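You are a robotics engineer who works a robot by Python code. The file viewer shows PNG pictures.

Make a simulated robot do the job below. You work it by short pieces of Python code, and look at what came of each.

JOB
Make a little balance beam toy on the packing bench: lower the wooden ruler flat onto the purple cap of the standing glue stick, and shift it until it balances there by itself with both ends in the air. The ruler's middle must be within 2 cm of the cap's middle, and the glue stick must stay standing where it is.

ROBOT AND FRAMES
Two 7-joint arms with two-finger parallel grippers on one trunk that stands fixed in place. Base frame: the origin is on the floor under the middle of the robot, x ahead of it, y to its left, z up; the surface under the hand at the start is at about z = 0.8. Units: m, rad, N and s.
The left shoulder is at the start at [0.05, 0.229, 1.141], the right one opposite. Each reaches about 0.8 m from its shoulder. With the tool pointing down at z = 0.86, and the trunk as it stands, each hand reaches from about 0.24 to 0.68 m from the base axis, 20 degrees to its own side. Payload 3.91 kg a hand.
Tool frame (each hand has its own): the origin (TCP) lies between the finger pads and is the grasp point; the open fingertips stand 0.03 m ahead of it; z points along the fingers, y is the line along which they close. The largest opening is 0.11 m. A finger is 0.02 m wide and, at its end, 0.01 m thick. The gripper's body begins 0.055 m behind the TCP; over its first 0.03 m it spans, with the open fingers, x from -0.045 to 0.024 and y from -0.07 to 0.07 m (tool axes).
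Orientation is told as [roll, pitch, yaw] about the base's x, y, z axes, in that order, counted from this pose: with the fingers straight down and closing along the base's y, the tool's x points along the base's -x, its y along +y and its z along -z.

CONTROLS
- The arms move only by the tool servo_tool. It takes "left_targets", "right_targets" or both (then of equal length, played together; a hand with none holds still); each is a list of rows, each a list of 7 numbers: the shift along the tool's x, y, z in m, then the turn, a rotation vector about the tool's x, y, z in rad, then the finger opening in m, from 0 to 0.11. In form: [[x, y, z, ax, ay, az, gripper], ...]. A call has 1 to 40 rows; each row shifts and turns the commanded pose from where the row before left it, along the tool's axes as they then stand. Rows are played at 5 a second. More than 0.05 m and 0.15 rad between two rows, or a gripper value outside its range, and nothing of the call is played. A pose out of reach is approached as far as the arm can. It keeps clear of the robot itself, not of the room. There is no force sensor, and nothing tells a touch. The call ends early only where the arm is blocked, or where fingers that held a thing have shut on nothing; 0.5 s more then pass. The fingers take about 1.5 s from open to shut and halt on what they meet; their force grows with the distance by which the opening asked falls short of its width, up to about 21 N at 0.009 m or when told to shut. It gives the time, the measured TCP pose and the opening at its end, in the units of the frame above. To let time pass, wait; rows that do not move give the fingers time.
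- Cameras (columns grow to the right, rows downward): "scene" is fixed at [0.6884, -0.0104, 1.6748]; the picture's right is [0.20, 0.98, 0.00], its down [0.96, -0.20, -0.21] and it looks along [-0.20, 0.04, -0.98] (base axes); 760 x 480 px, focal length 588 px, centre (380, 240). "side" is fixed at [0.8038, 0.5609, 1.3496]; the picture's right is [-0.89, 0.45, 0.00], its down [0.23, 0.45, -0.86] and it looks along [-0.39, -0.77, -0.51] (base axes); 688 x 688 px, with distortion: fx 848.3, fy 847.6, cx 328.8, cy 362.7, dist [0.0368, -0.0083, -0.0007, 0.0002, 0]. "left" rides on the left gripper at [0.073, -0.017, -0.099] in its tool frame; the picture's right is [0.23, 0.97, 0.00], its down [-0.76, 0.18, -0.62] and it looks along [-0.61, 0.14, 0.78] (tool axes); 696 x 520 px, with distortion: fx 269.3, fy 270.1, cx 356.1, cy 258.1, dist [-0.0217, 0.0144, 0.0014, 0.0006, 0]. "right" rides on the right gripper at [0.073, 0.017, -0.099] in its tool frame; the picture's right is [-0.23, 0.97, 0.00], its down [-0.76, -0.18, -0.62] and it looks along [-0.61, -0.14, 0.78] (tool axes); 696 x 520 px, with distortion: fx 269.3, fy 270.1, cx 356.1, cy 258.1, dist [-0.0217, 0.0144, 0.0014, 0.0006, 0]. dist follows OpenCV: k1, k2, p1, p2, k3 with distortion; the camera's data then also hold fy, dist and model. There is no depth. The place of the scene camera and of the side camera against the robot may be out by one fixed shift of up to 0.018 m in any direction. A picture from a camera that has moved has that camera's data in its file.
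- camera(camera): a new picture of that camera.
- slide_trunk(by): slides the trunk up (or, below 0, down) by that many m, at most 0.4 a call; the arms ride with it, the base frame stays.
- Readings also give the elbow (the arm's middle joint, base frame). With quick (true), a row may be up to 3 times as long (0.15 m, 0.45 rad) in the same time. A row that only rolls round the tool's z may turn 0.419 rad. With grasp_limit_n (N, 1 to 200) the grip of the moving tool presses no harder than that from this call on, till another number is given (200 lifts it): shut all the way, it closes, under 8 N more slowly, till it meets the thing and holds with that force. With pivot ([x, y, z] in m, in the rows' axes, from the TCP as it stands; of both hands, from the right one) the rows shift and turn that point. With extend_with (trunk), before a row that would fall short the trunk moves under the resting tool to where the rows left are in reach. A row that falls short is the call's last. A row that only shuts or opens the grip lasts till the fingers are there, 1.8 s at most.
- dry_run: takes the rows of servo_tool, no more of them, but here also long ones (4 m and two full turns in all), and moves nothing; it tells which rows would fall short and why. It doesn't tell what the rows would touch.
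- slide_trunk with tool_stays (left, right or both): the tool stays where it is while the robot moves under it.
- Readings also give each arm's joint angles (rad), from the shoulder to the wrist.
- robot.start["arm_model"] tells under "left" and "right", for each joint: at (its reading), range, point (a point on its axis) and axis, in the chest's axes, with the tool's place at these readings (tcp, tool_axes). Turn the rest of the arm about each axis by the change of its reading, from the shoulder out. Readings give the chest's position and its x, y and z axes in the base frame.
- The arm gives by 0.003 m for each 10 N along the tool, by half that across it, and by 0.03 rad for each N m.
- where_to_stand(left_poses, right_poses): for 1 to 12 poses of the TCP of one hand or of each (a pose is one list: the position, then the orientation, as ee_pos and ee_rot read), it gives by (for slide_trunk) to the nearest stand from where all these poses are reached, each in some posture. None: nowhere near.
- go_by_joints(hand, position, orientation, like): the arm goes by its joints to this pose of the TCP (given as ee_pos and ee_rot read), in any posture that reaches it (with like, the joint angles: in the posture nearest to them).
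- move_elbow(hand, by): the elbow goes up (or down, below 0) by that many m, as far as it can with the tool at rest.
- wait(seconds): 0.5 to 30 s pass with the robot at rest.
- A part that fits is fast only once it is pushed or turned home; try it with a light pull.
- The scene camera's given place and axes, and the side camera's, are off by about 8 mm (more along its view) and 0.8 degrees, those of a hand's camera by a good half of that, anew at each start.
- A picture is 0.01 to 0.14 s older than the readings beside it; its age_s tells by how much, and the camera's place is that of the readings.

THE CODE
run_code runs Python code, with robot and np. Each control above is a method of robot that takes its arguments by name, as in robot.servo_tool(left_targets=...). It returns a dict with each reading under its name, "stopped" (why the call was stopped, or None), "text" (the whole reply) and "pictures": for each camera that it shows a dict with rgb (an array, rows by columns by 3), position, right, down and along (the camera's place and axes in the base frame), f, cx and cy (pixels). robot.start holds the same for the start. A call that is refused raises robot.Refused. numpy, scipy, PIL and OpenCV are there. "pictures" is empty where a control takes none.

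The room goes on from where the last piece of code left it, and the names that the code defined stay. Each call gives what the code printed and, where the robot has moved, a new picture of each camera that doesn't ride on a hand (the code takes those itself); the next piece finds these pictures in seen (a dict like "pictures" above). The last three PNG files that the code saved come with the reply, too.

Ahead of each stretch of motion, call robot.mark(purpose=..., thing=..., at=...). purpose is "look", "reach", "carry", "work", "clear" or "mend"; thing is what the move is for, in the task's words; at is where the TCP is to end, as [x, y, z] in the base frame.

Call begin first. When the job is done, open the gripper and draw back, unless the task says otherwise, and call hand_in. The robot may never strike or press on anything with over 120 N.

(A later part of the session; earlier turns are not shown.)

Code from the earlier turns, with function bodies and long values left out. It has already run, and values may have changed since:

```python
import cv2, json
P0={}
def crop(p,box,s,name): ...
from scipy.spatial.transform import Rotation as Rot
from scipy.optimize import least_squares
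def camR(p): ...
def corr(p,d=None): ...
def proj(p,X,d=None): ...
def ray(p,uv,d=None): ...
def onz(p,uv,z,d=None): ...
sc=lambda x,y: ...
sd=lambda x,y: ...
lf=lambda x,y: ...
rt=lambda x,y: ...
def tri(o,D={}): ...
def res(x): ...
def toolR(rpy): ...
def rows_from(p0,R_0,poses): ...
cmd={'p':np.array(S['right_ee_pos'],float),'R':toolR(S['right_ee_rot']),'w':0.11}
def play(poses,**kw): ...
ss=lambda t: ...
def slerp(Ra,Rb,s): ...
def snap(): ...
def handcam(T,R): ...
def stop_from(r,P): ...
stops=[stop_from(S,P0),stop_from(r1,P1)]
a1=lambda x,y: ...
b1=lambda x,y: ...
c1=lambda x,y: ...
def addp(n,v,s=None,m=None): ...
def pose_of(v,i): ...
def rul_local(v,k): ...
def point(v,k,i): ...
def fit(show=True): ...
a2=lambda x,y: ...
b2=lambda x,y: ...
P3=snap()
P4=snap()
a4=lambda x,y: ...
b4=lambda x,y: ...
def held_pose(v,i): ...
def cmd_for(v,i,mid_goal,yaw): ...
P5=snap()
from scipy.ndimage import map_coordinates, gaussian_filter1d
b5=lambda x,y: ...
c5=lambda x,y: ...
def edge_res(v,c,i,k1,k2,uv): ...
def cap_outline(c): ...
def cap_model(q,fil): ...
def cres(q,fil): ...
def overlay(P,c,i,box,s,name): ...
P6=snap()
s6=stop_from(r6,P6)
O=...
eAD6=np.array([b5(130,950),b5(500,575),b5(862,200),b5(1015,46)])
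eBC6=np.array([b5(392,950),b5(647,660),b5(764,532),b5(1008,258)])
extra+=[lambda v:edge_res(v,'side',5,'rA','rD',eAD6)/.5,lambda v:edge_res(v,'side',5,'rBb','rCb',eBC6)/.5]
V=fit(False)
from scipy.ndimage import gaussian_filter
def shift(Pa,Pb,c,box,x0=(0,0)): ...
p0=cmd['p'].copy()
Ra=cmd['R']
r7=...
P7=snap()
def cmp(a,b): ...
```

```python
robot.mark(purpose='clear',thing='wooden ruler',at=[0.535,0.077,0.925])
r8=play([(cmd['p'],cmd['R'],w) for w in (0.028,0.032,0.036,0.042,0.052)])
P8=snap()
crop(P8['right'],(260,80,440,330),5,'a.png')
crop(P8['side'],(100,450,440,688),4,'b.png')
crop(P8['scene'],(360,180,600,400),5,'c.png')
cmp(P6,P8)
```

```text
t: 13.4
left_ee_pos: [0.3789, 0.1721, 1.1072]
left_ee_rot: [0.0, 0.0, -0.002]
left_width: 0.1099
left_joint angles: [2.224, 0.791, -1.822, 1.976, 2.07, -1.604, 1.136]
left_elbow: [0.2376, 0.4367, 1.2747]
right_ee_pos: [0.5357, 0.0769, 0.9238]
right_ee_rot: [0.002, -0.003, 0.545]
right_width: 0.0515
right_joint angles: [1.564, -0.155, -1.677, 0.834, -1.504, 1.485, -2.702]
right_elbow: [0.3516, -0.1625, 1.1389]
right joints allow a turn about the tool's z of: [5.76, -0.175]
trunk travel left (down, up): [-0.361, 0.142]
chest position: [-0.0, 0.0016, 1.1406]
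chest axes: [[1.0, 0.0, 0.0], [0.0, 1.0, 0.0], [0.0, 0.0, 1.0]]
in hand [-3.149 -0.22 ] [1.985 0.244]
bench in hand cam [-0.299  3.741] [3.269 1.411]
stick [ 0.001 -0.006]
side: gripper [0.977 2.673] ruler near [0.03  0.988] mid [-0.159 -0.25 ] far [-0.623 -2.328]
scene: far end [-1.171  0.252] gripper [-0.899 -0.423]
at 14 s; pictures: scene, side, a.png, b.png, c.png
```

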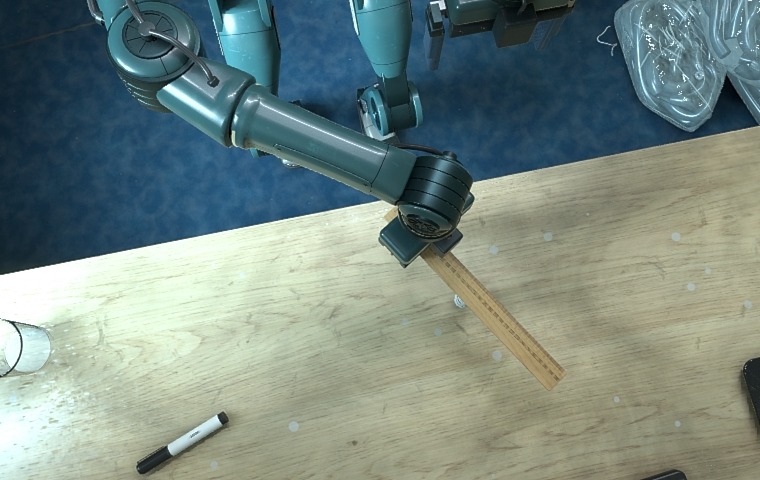

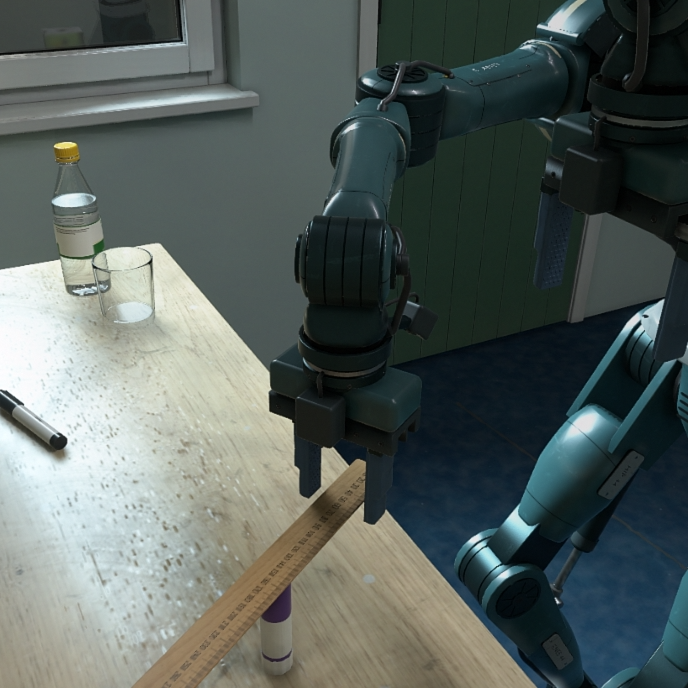

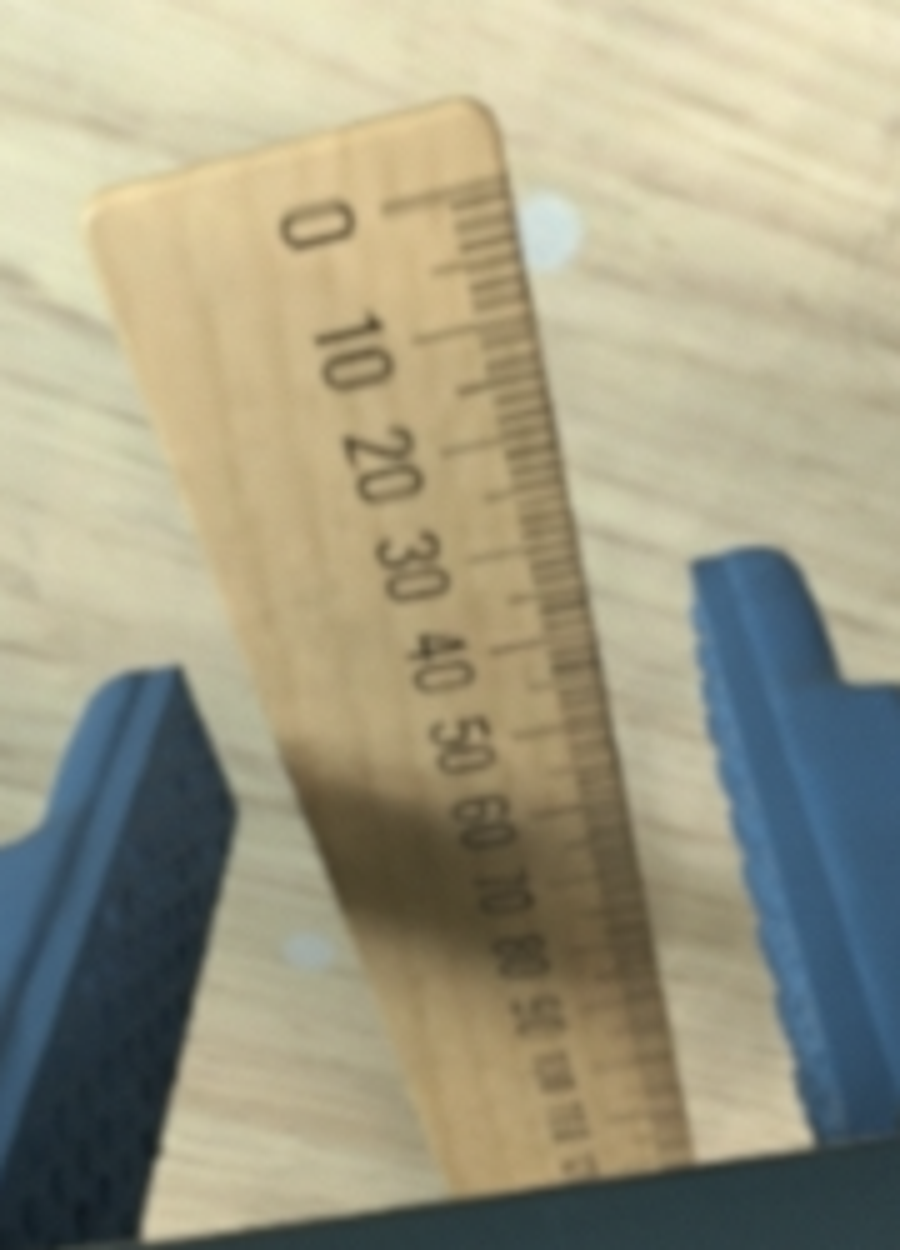

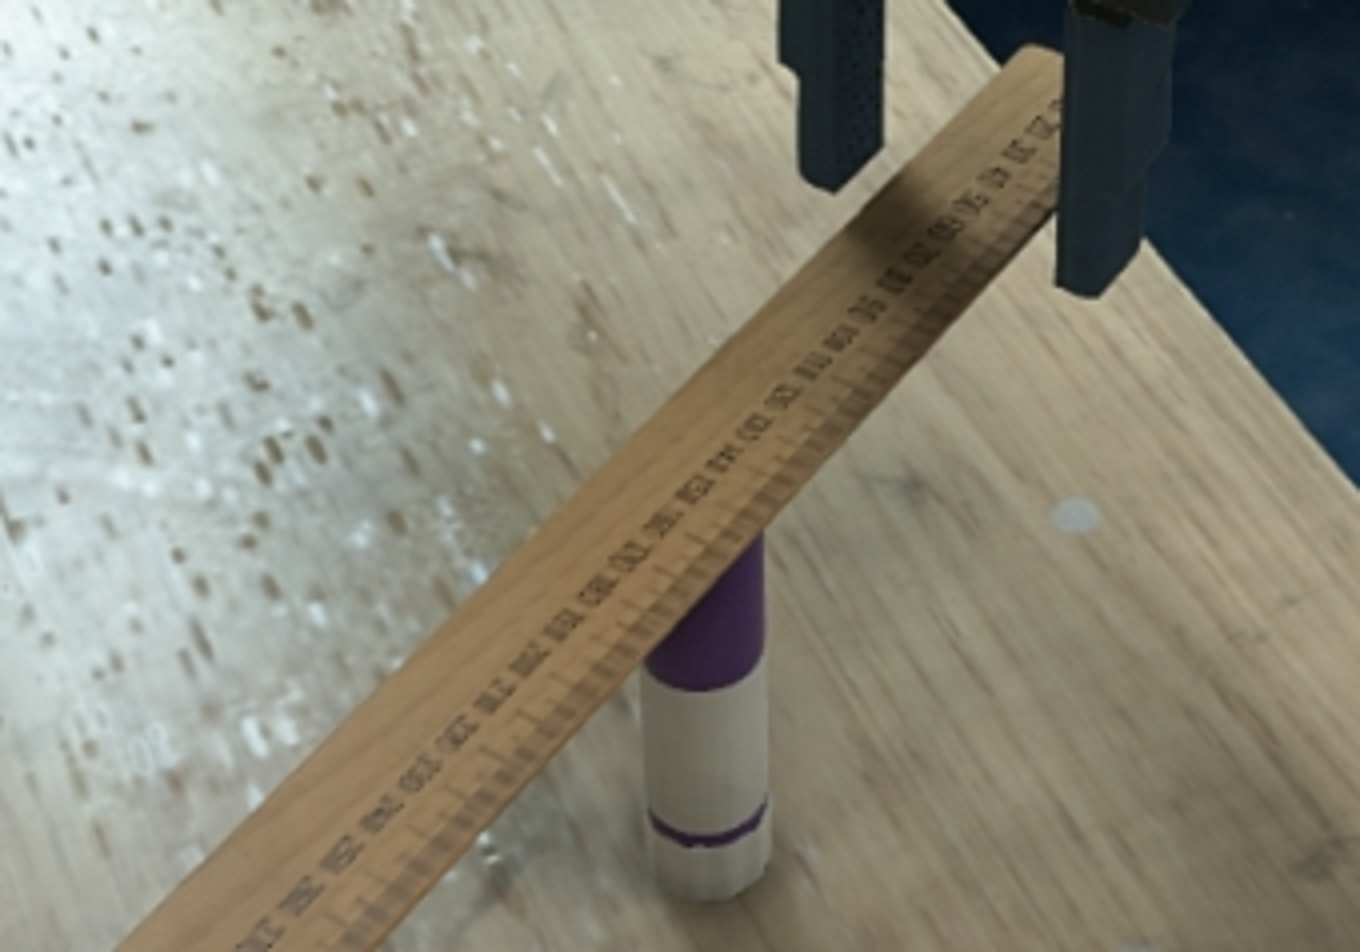

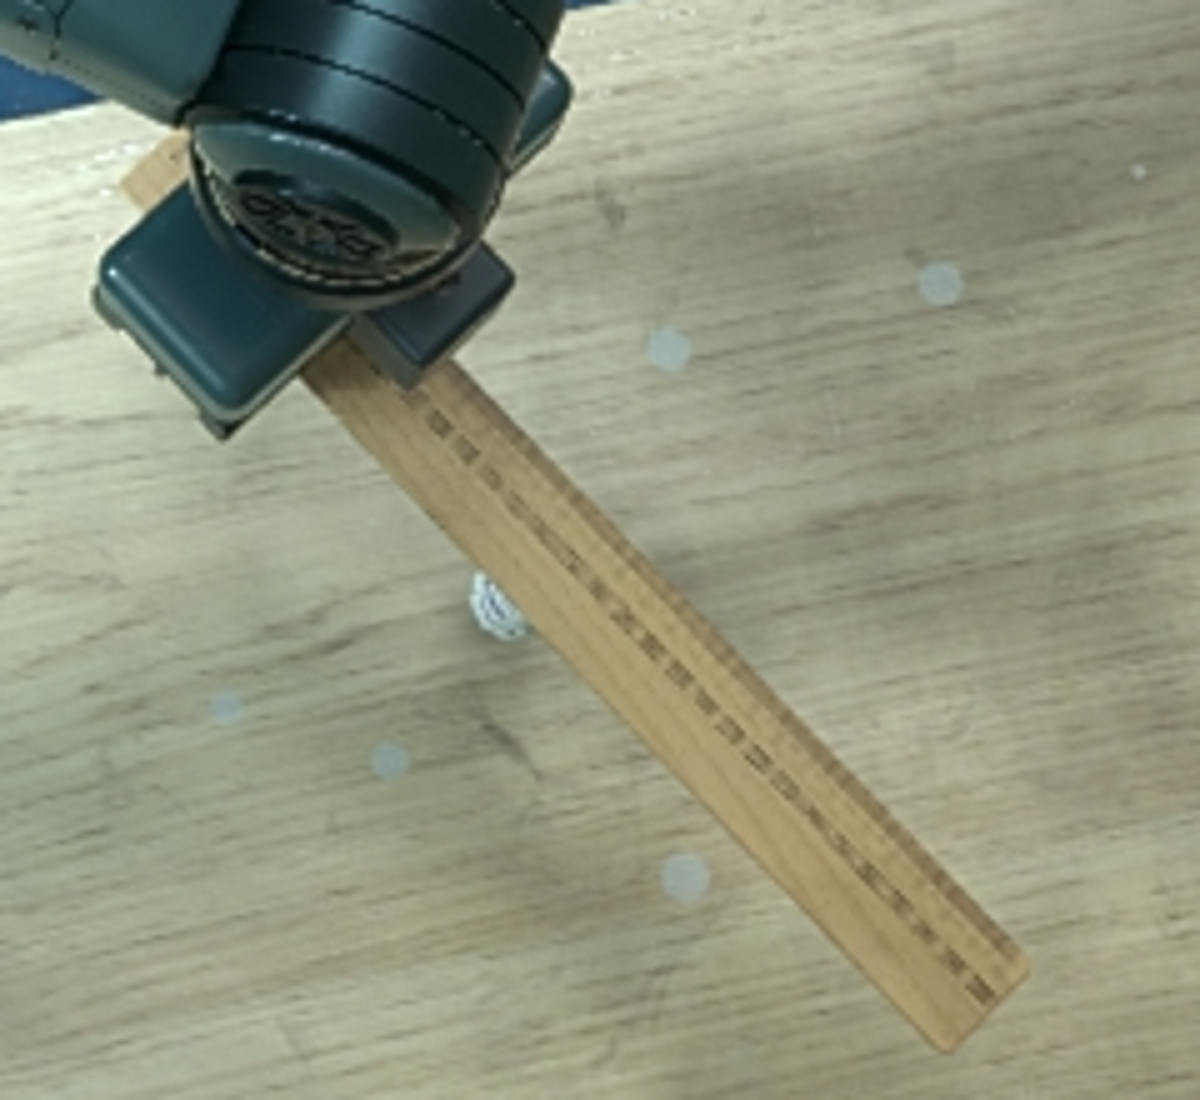

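```python
tpl=cv2.cvtColor(P8['right']['rgb'],cv2.COLOR_RGB2GRAY)[115:165,312:356]
def track():
    im=cv2.cvtColor(robot.camera(camera='right')['pictures']['right']['rgb'],cv2.COLOR_RGB2GRAY)
    M=cv2.matchTemplate(im,tpl,cv2.TM_CCOEFF_NORMED); _,mx,_,(x,y)=cv2.minMaxLoc(M)
    sp=lambda a,b,c:(a-c)/(2*(a-2*b+c))
    return round(float(x+sp(*M[y,x-1:x+2])-312),2),round(float(y+sp(*M[y-1:y+2,x])-115),2),round(mx,2)
print([track() for _ in range(8)])
print(robot.wait(seconds=1.0)['t'])
print([track() for _ in range(8)])
```

```text
[(0.0, -0.01, 1.0), (-0.0, -0.0, 1.0), (0.0, -0.0, 1.0), (-0.0, -0.01, 1.0), (0.0, -0.0, 1.0), (0.0, -0.0, 1.0), (0.0, -0.0, 1.0), (-0.0, -0.0, 1.0)]
14.7
[(0.55, -3.16, 0.96), (0.56, -3.16, 0.96), (0.55, -3.15, 0.96), (0.56, -3.16, 0.96), (0.55, -3.16, 0.96), (0.55, -3.16, 0.96), (0.56, -3.16, 0.96), (0.55, -3.16, 0.96)]
at 15 s; pictures: scene, side
```

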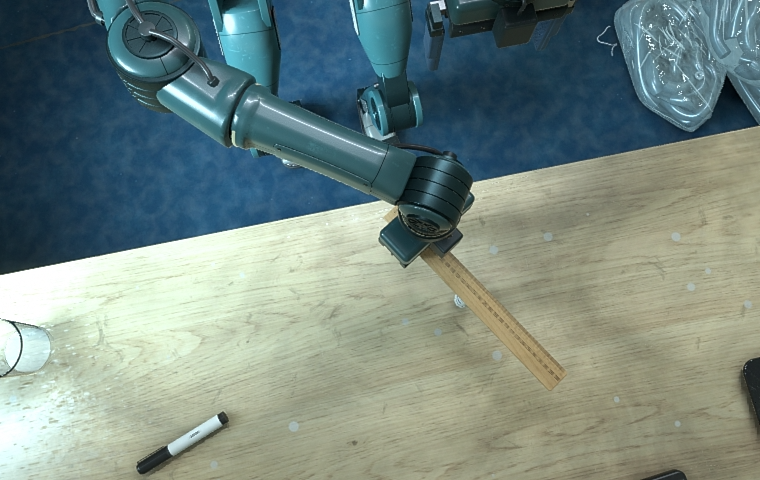

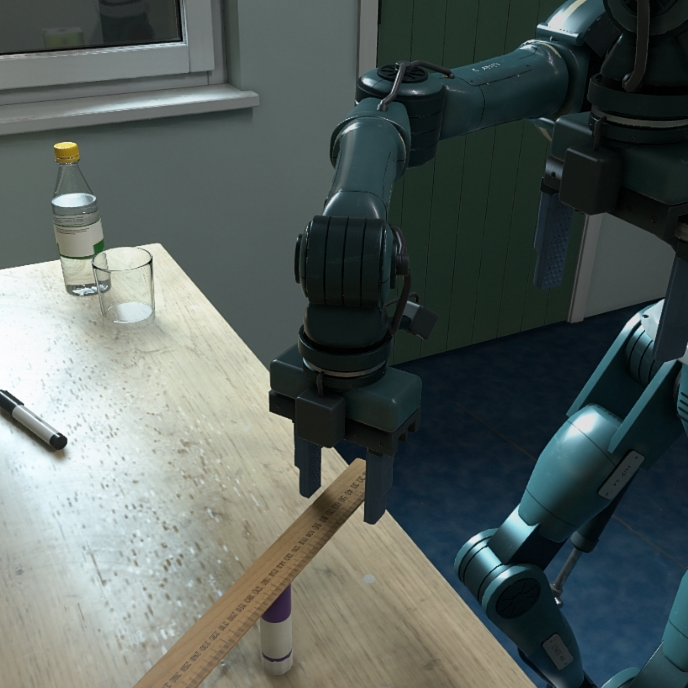

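```python
p0=cmd['p'].copy(); Ra=cmd['R']; g=np.array([0.49,-0.07,1.05]); Rg=toolR([0,0,0.2]); n=13; poses=[]
for i in range(1,n+1):
    t=i/n; s=ss((t-0.33)/0.67); sz=ss(t/0.7)
    poses.append((p0+(g-p0)*np.array([s,s,sz]),slerp(Ra,Rg,s),0.052+(0.11-0.052)*min(1,t/0.45)))
dr=robot.dry_run(right_targets=rows_from(cmd['p'],cmd['R'],poses)); print(dr['text'])
assert 'every row is in reach' in dr['text']
robot.mark(purpose='clear',thing='wooden ruler',at=[0.49,-0.07,1.05])
r9=play(poses)
P9=snap()
robot.wait(seconds=2.0)
P10=snap()
for box in [(345,475,375,500),(264,564,284,584),(170,660,195,680)]: print(shift(P9,P10,'side',box))
print('stick',shift(P5,P10,'side',(262,648,292,668)))
crop(P10['right'],(400,100,696,340),4,'a.png')
crop(P10['side'],(100,450,440,688),4,'b.png')
crop(P10['scene'],(360,180,600,400),5,'c.png')
```

```text
every row is in reach
t: 17.7
left_ee_pos: [0.3789, 0.1721, 1.1072]
left_ee_rot: [0.0, 0.0, -0.002]
left_width: 0.1099
left_joint angles: [2.222, 0.791, -1.824, 1.976, 2.07, -1.604, 1.136]
left_elbow: [0.2376, 0.4367, 1.2747]
right_ee_pos: [0.4889, -0.0699, 1.0484]
right_ee_rot: [0.0, -0.005, 0.203]
right_width: 0.1096
right_joint angles: [1.803, 0.387, -1.587, 1.484, -1.365, 1.656, -2.241]
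right_elbow: [0.3361, -0.3272, 1.2102]
right joints allow a turn about the tool's z of: [5.585, -0.698]
trunk travel left (down, up): [-0.361, 0.142]
chest position: [-0.0, 0.0016, 1.1409]
chest axes: [[1.0, 0.0, 0.0], [0.0, 1.0, 0.0], [0.0, 0.0, 1.0]]
[-0.002  0.008]
[-0.007 -0.003]
[0.013 0.007]
stick [-0.109 -0.03 ]
at 20 s; pictures: scene, side, a.png, b.png, c.png
```

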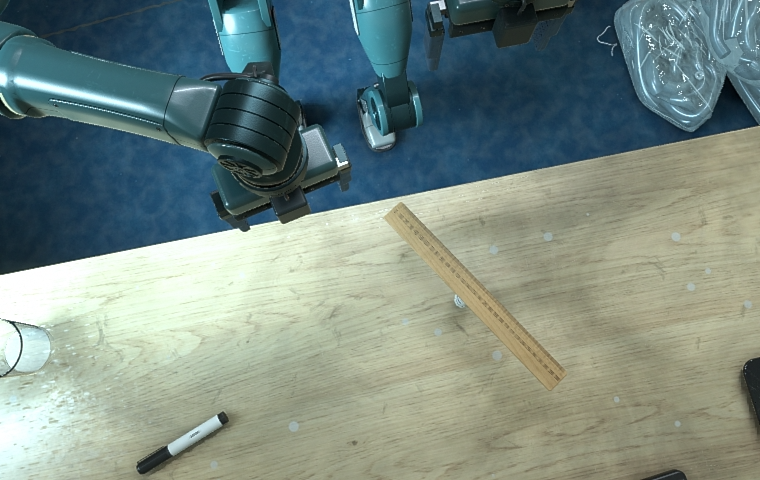

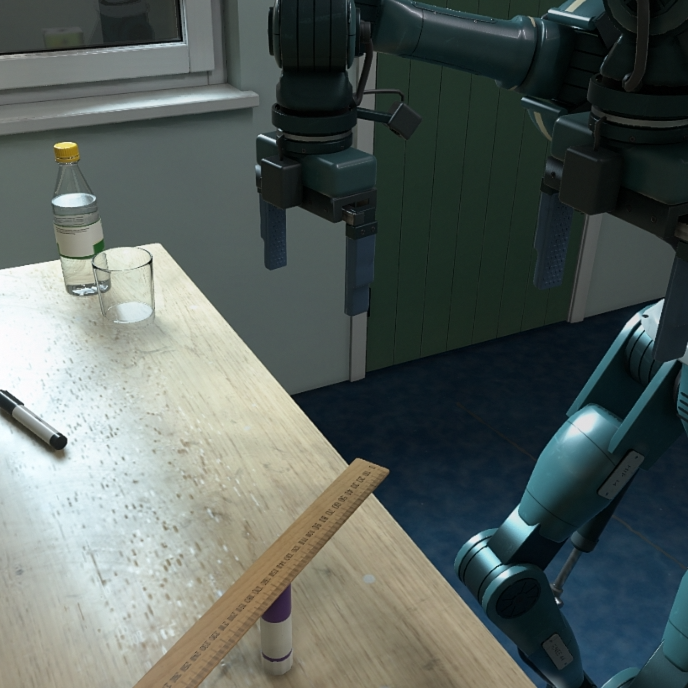

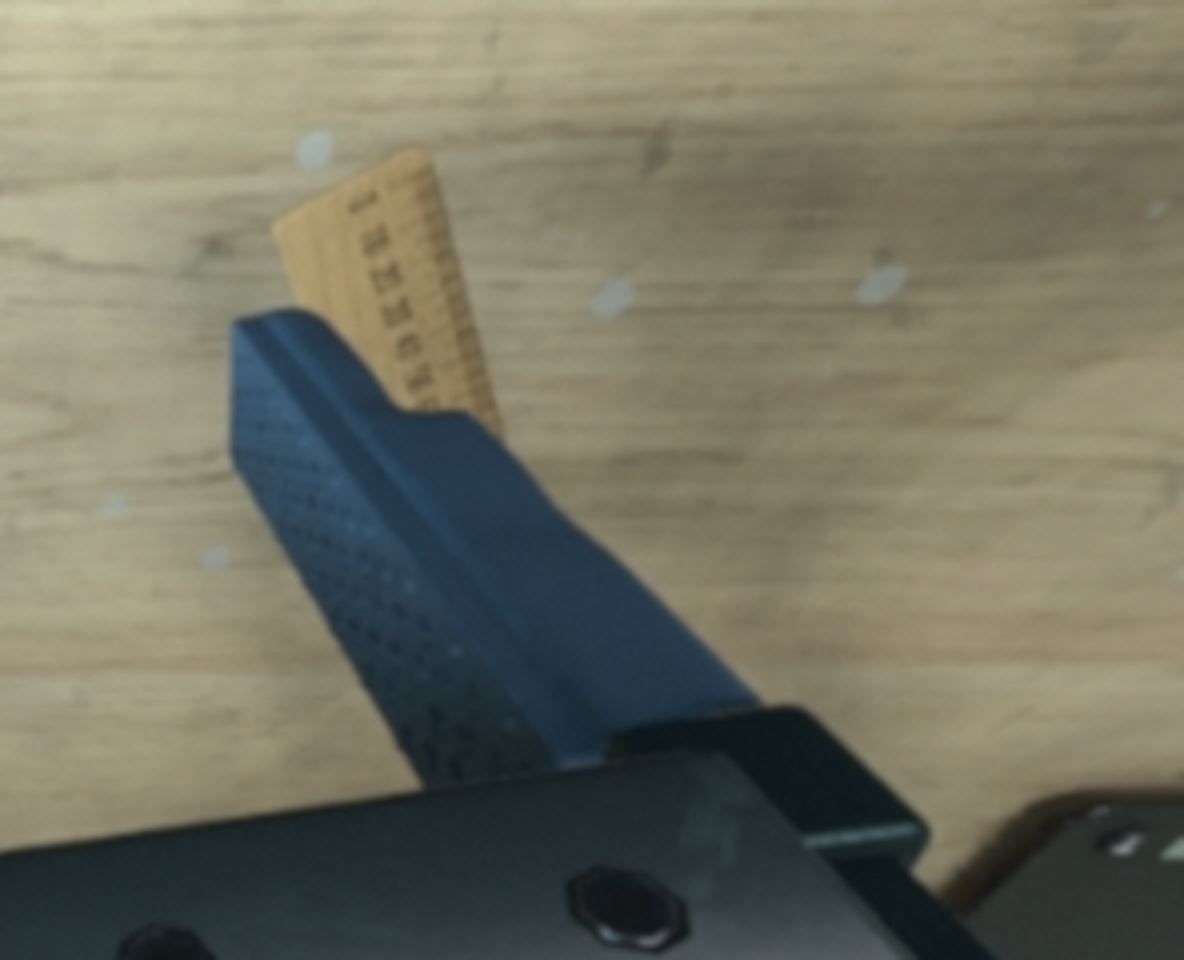

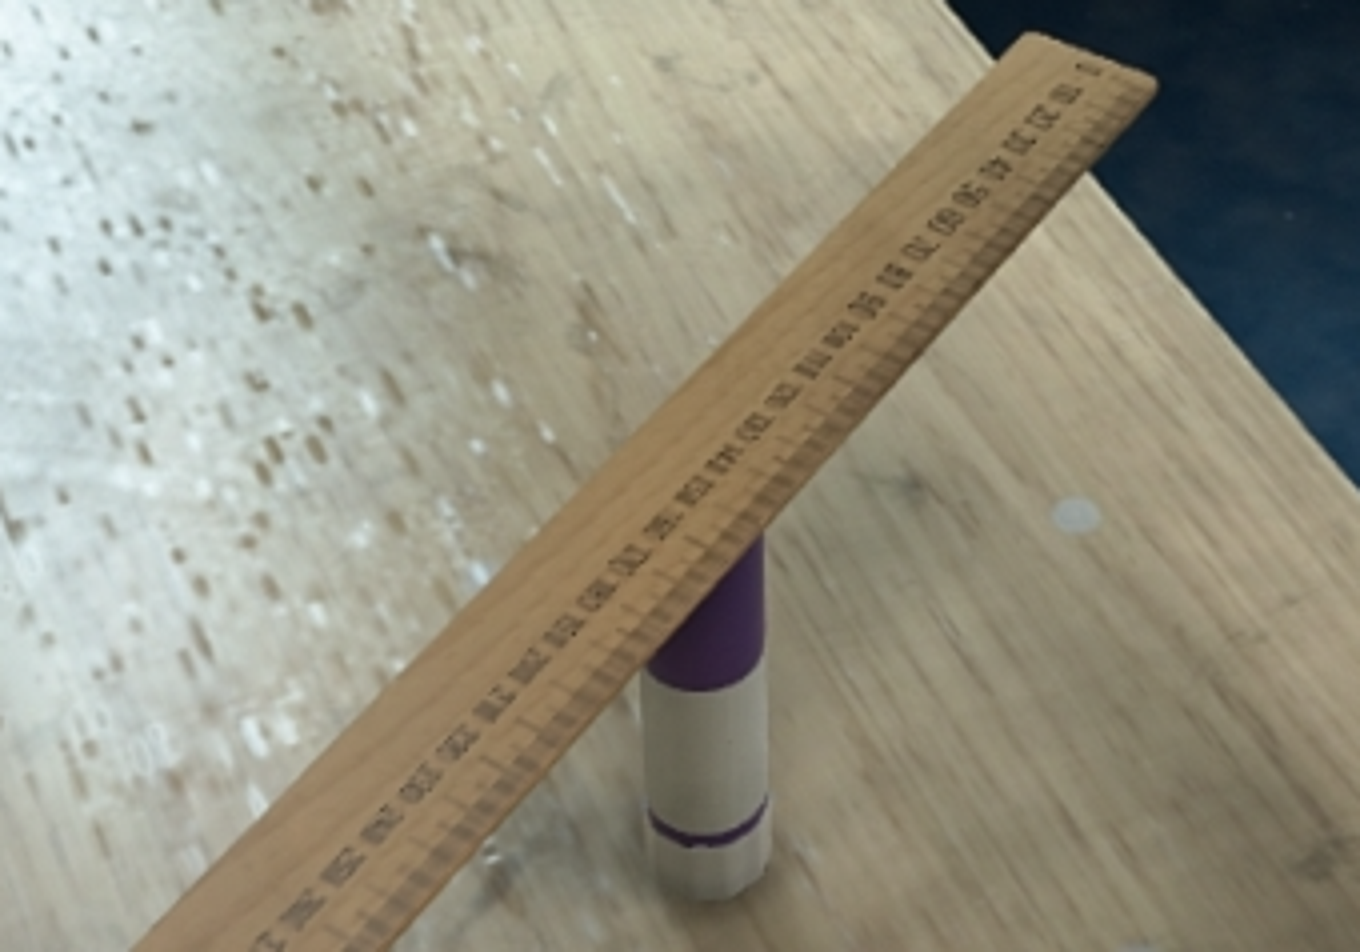

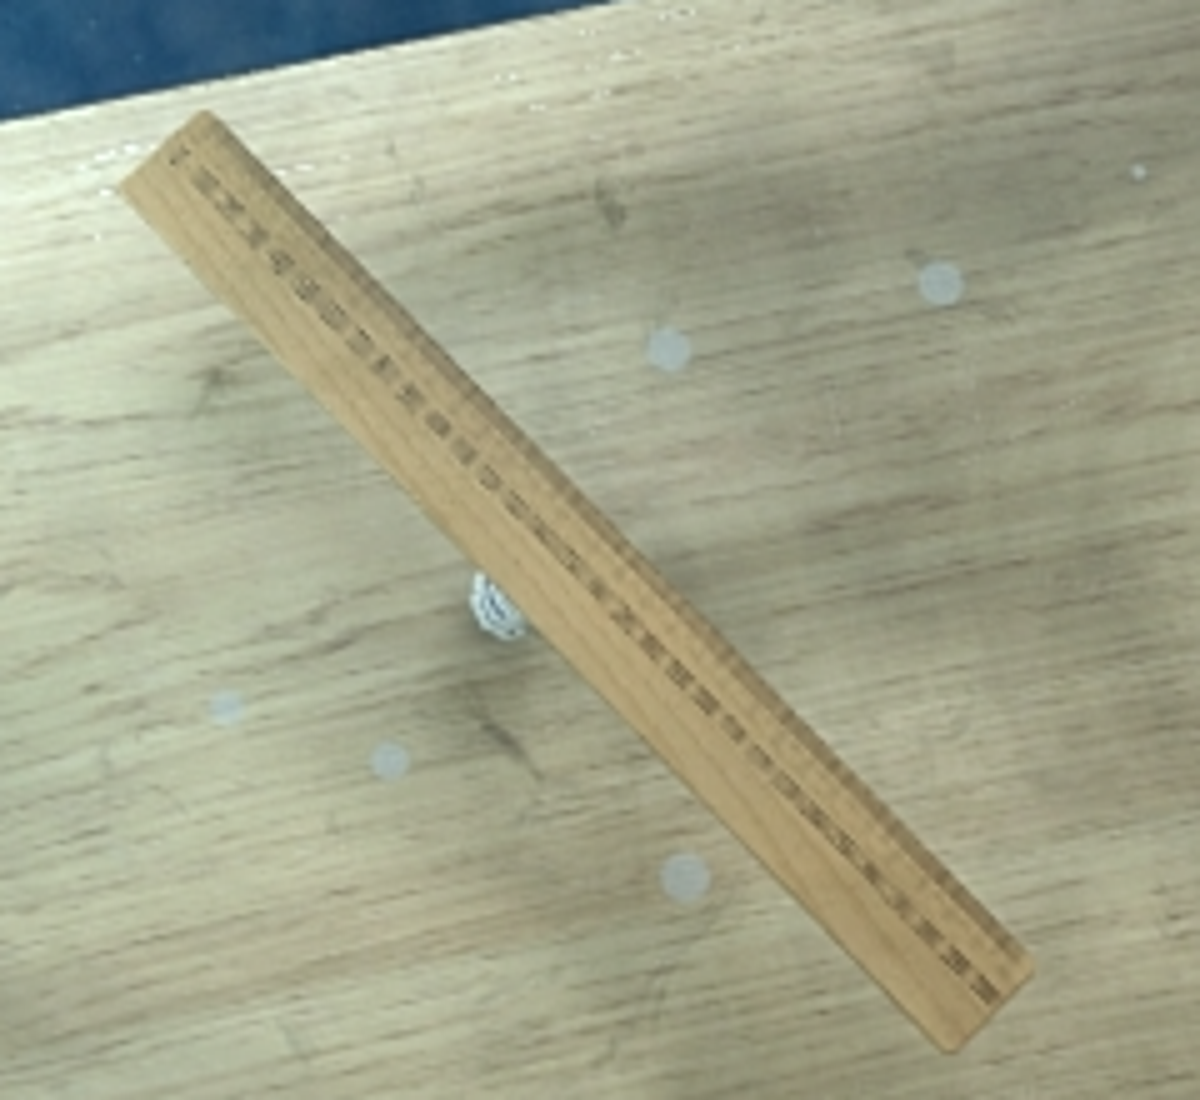

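```python
F=[('rA','scene',c5(115,186)),('rB','scene',c5(205,106)),('rC','scene',c5(1037,968)),('rD','scene',c5(949,1057)),('rA','side',b5(1026,29)),('rB','side',b5(1160,77))]
f=lambda q:np.concatenate([proj(P0[c],q[:3]+Rot.from_euler('xyz',q[3:]).apply(rul_local(V,k)),V['D'+c])[0]-uv for k,c,uv in F])
s=least_squares(f,[.62,.13,.896,0,0,.55]); print(s.x,s.x[:3]-V['cap'],np.abs(s.fun).max(),'above bench',s.x[2]-V['zt'])
```

```text
[0.6217 0.1292 0.8959 0.0103 0.0039 0.5472] [ 0.0021 -0.0006  0.0019] 0.4966513606802323 above bench [0.0973]
at 20 s; pictures: none, as the robot has not moved
```

Request:
hand_in()

```text
Handed in.
```

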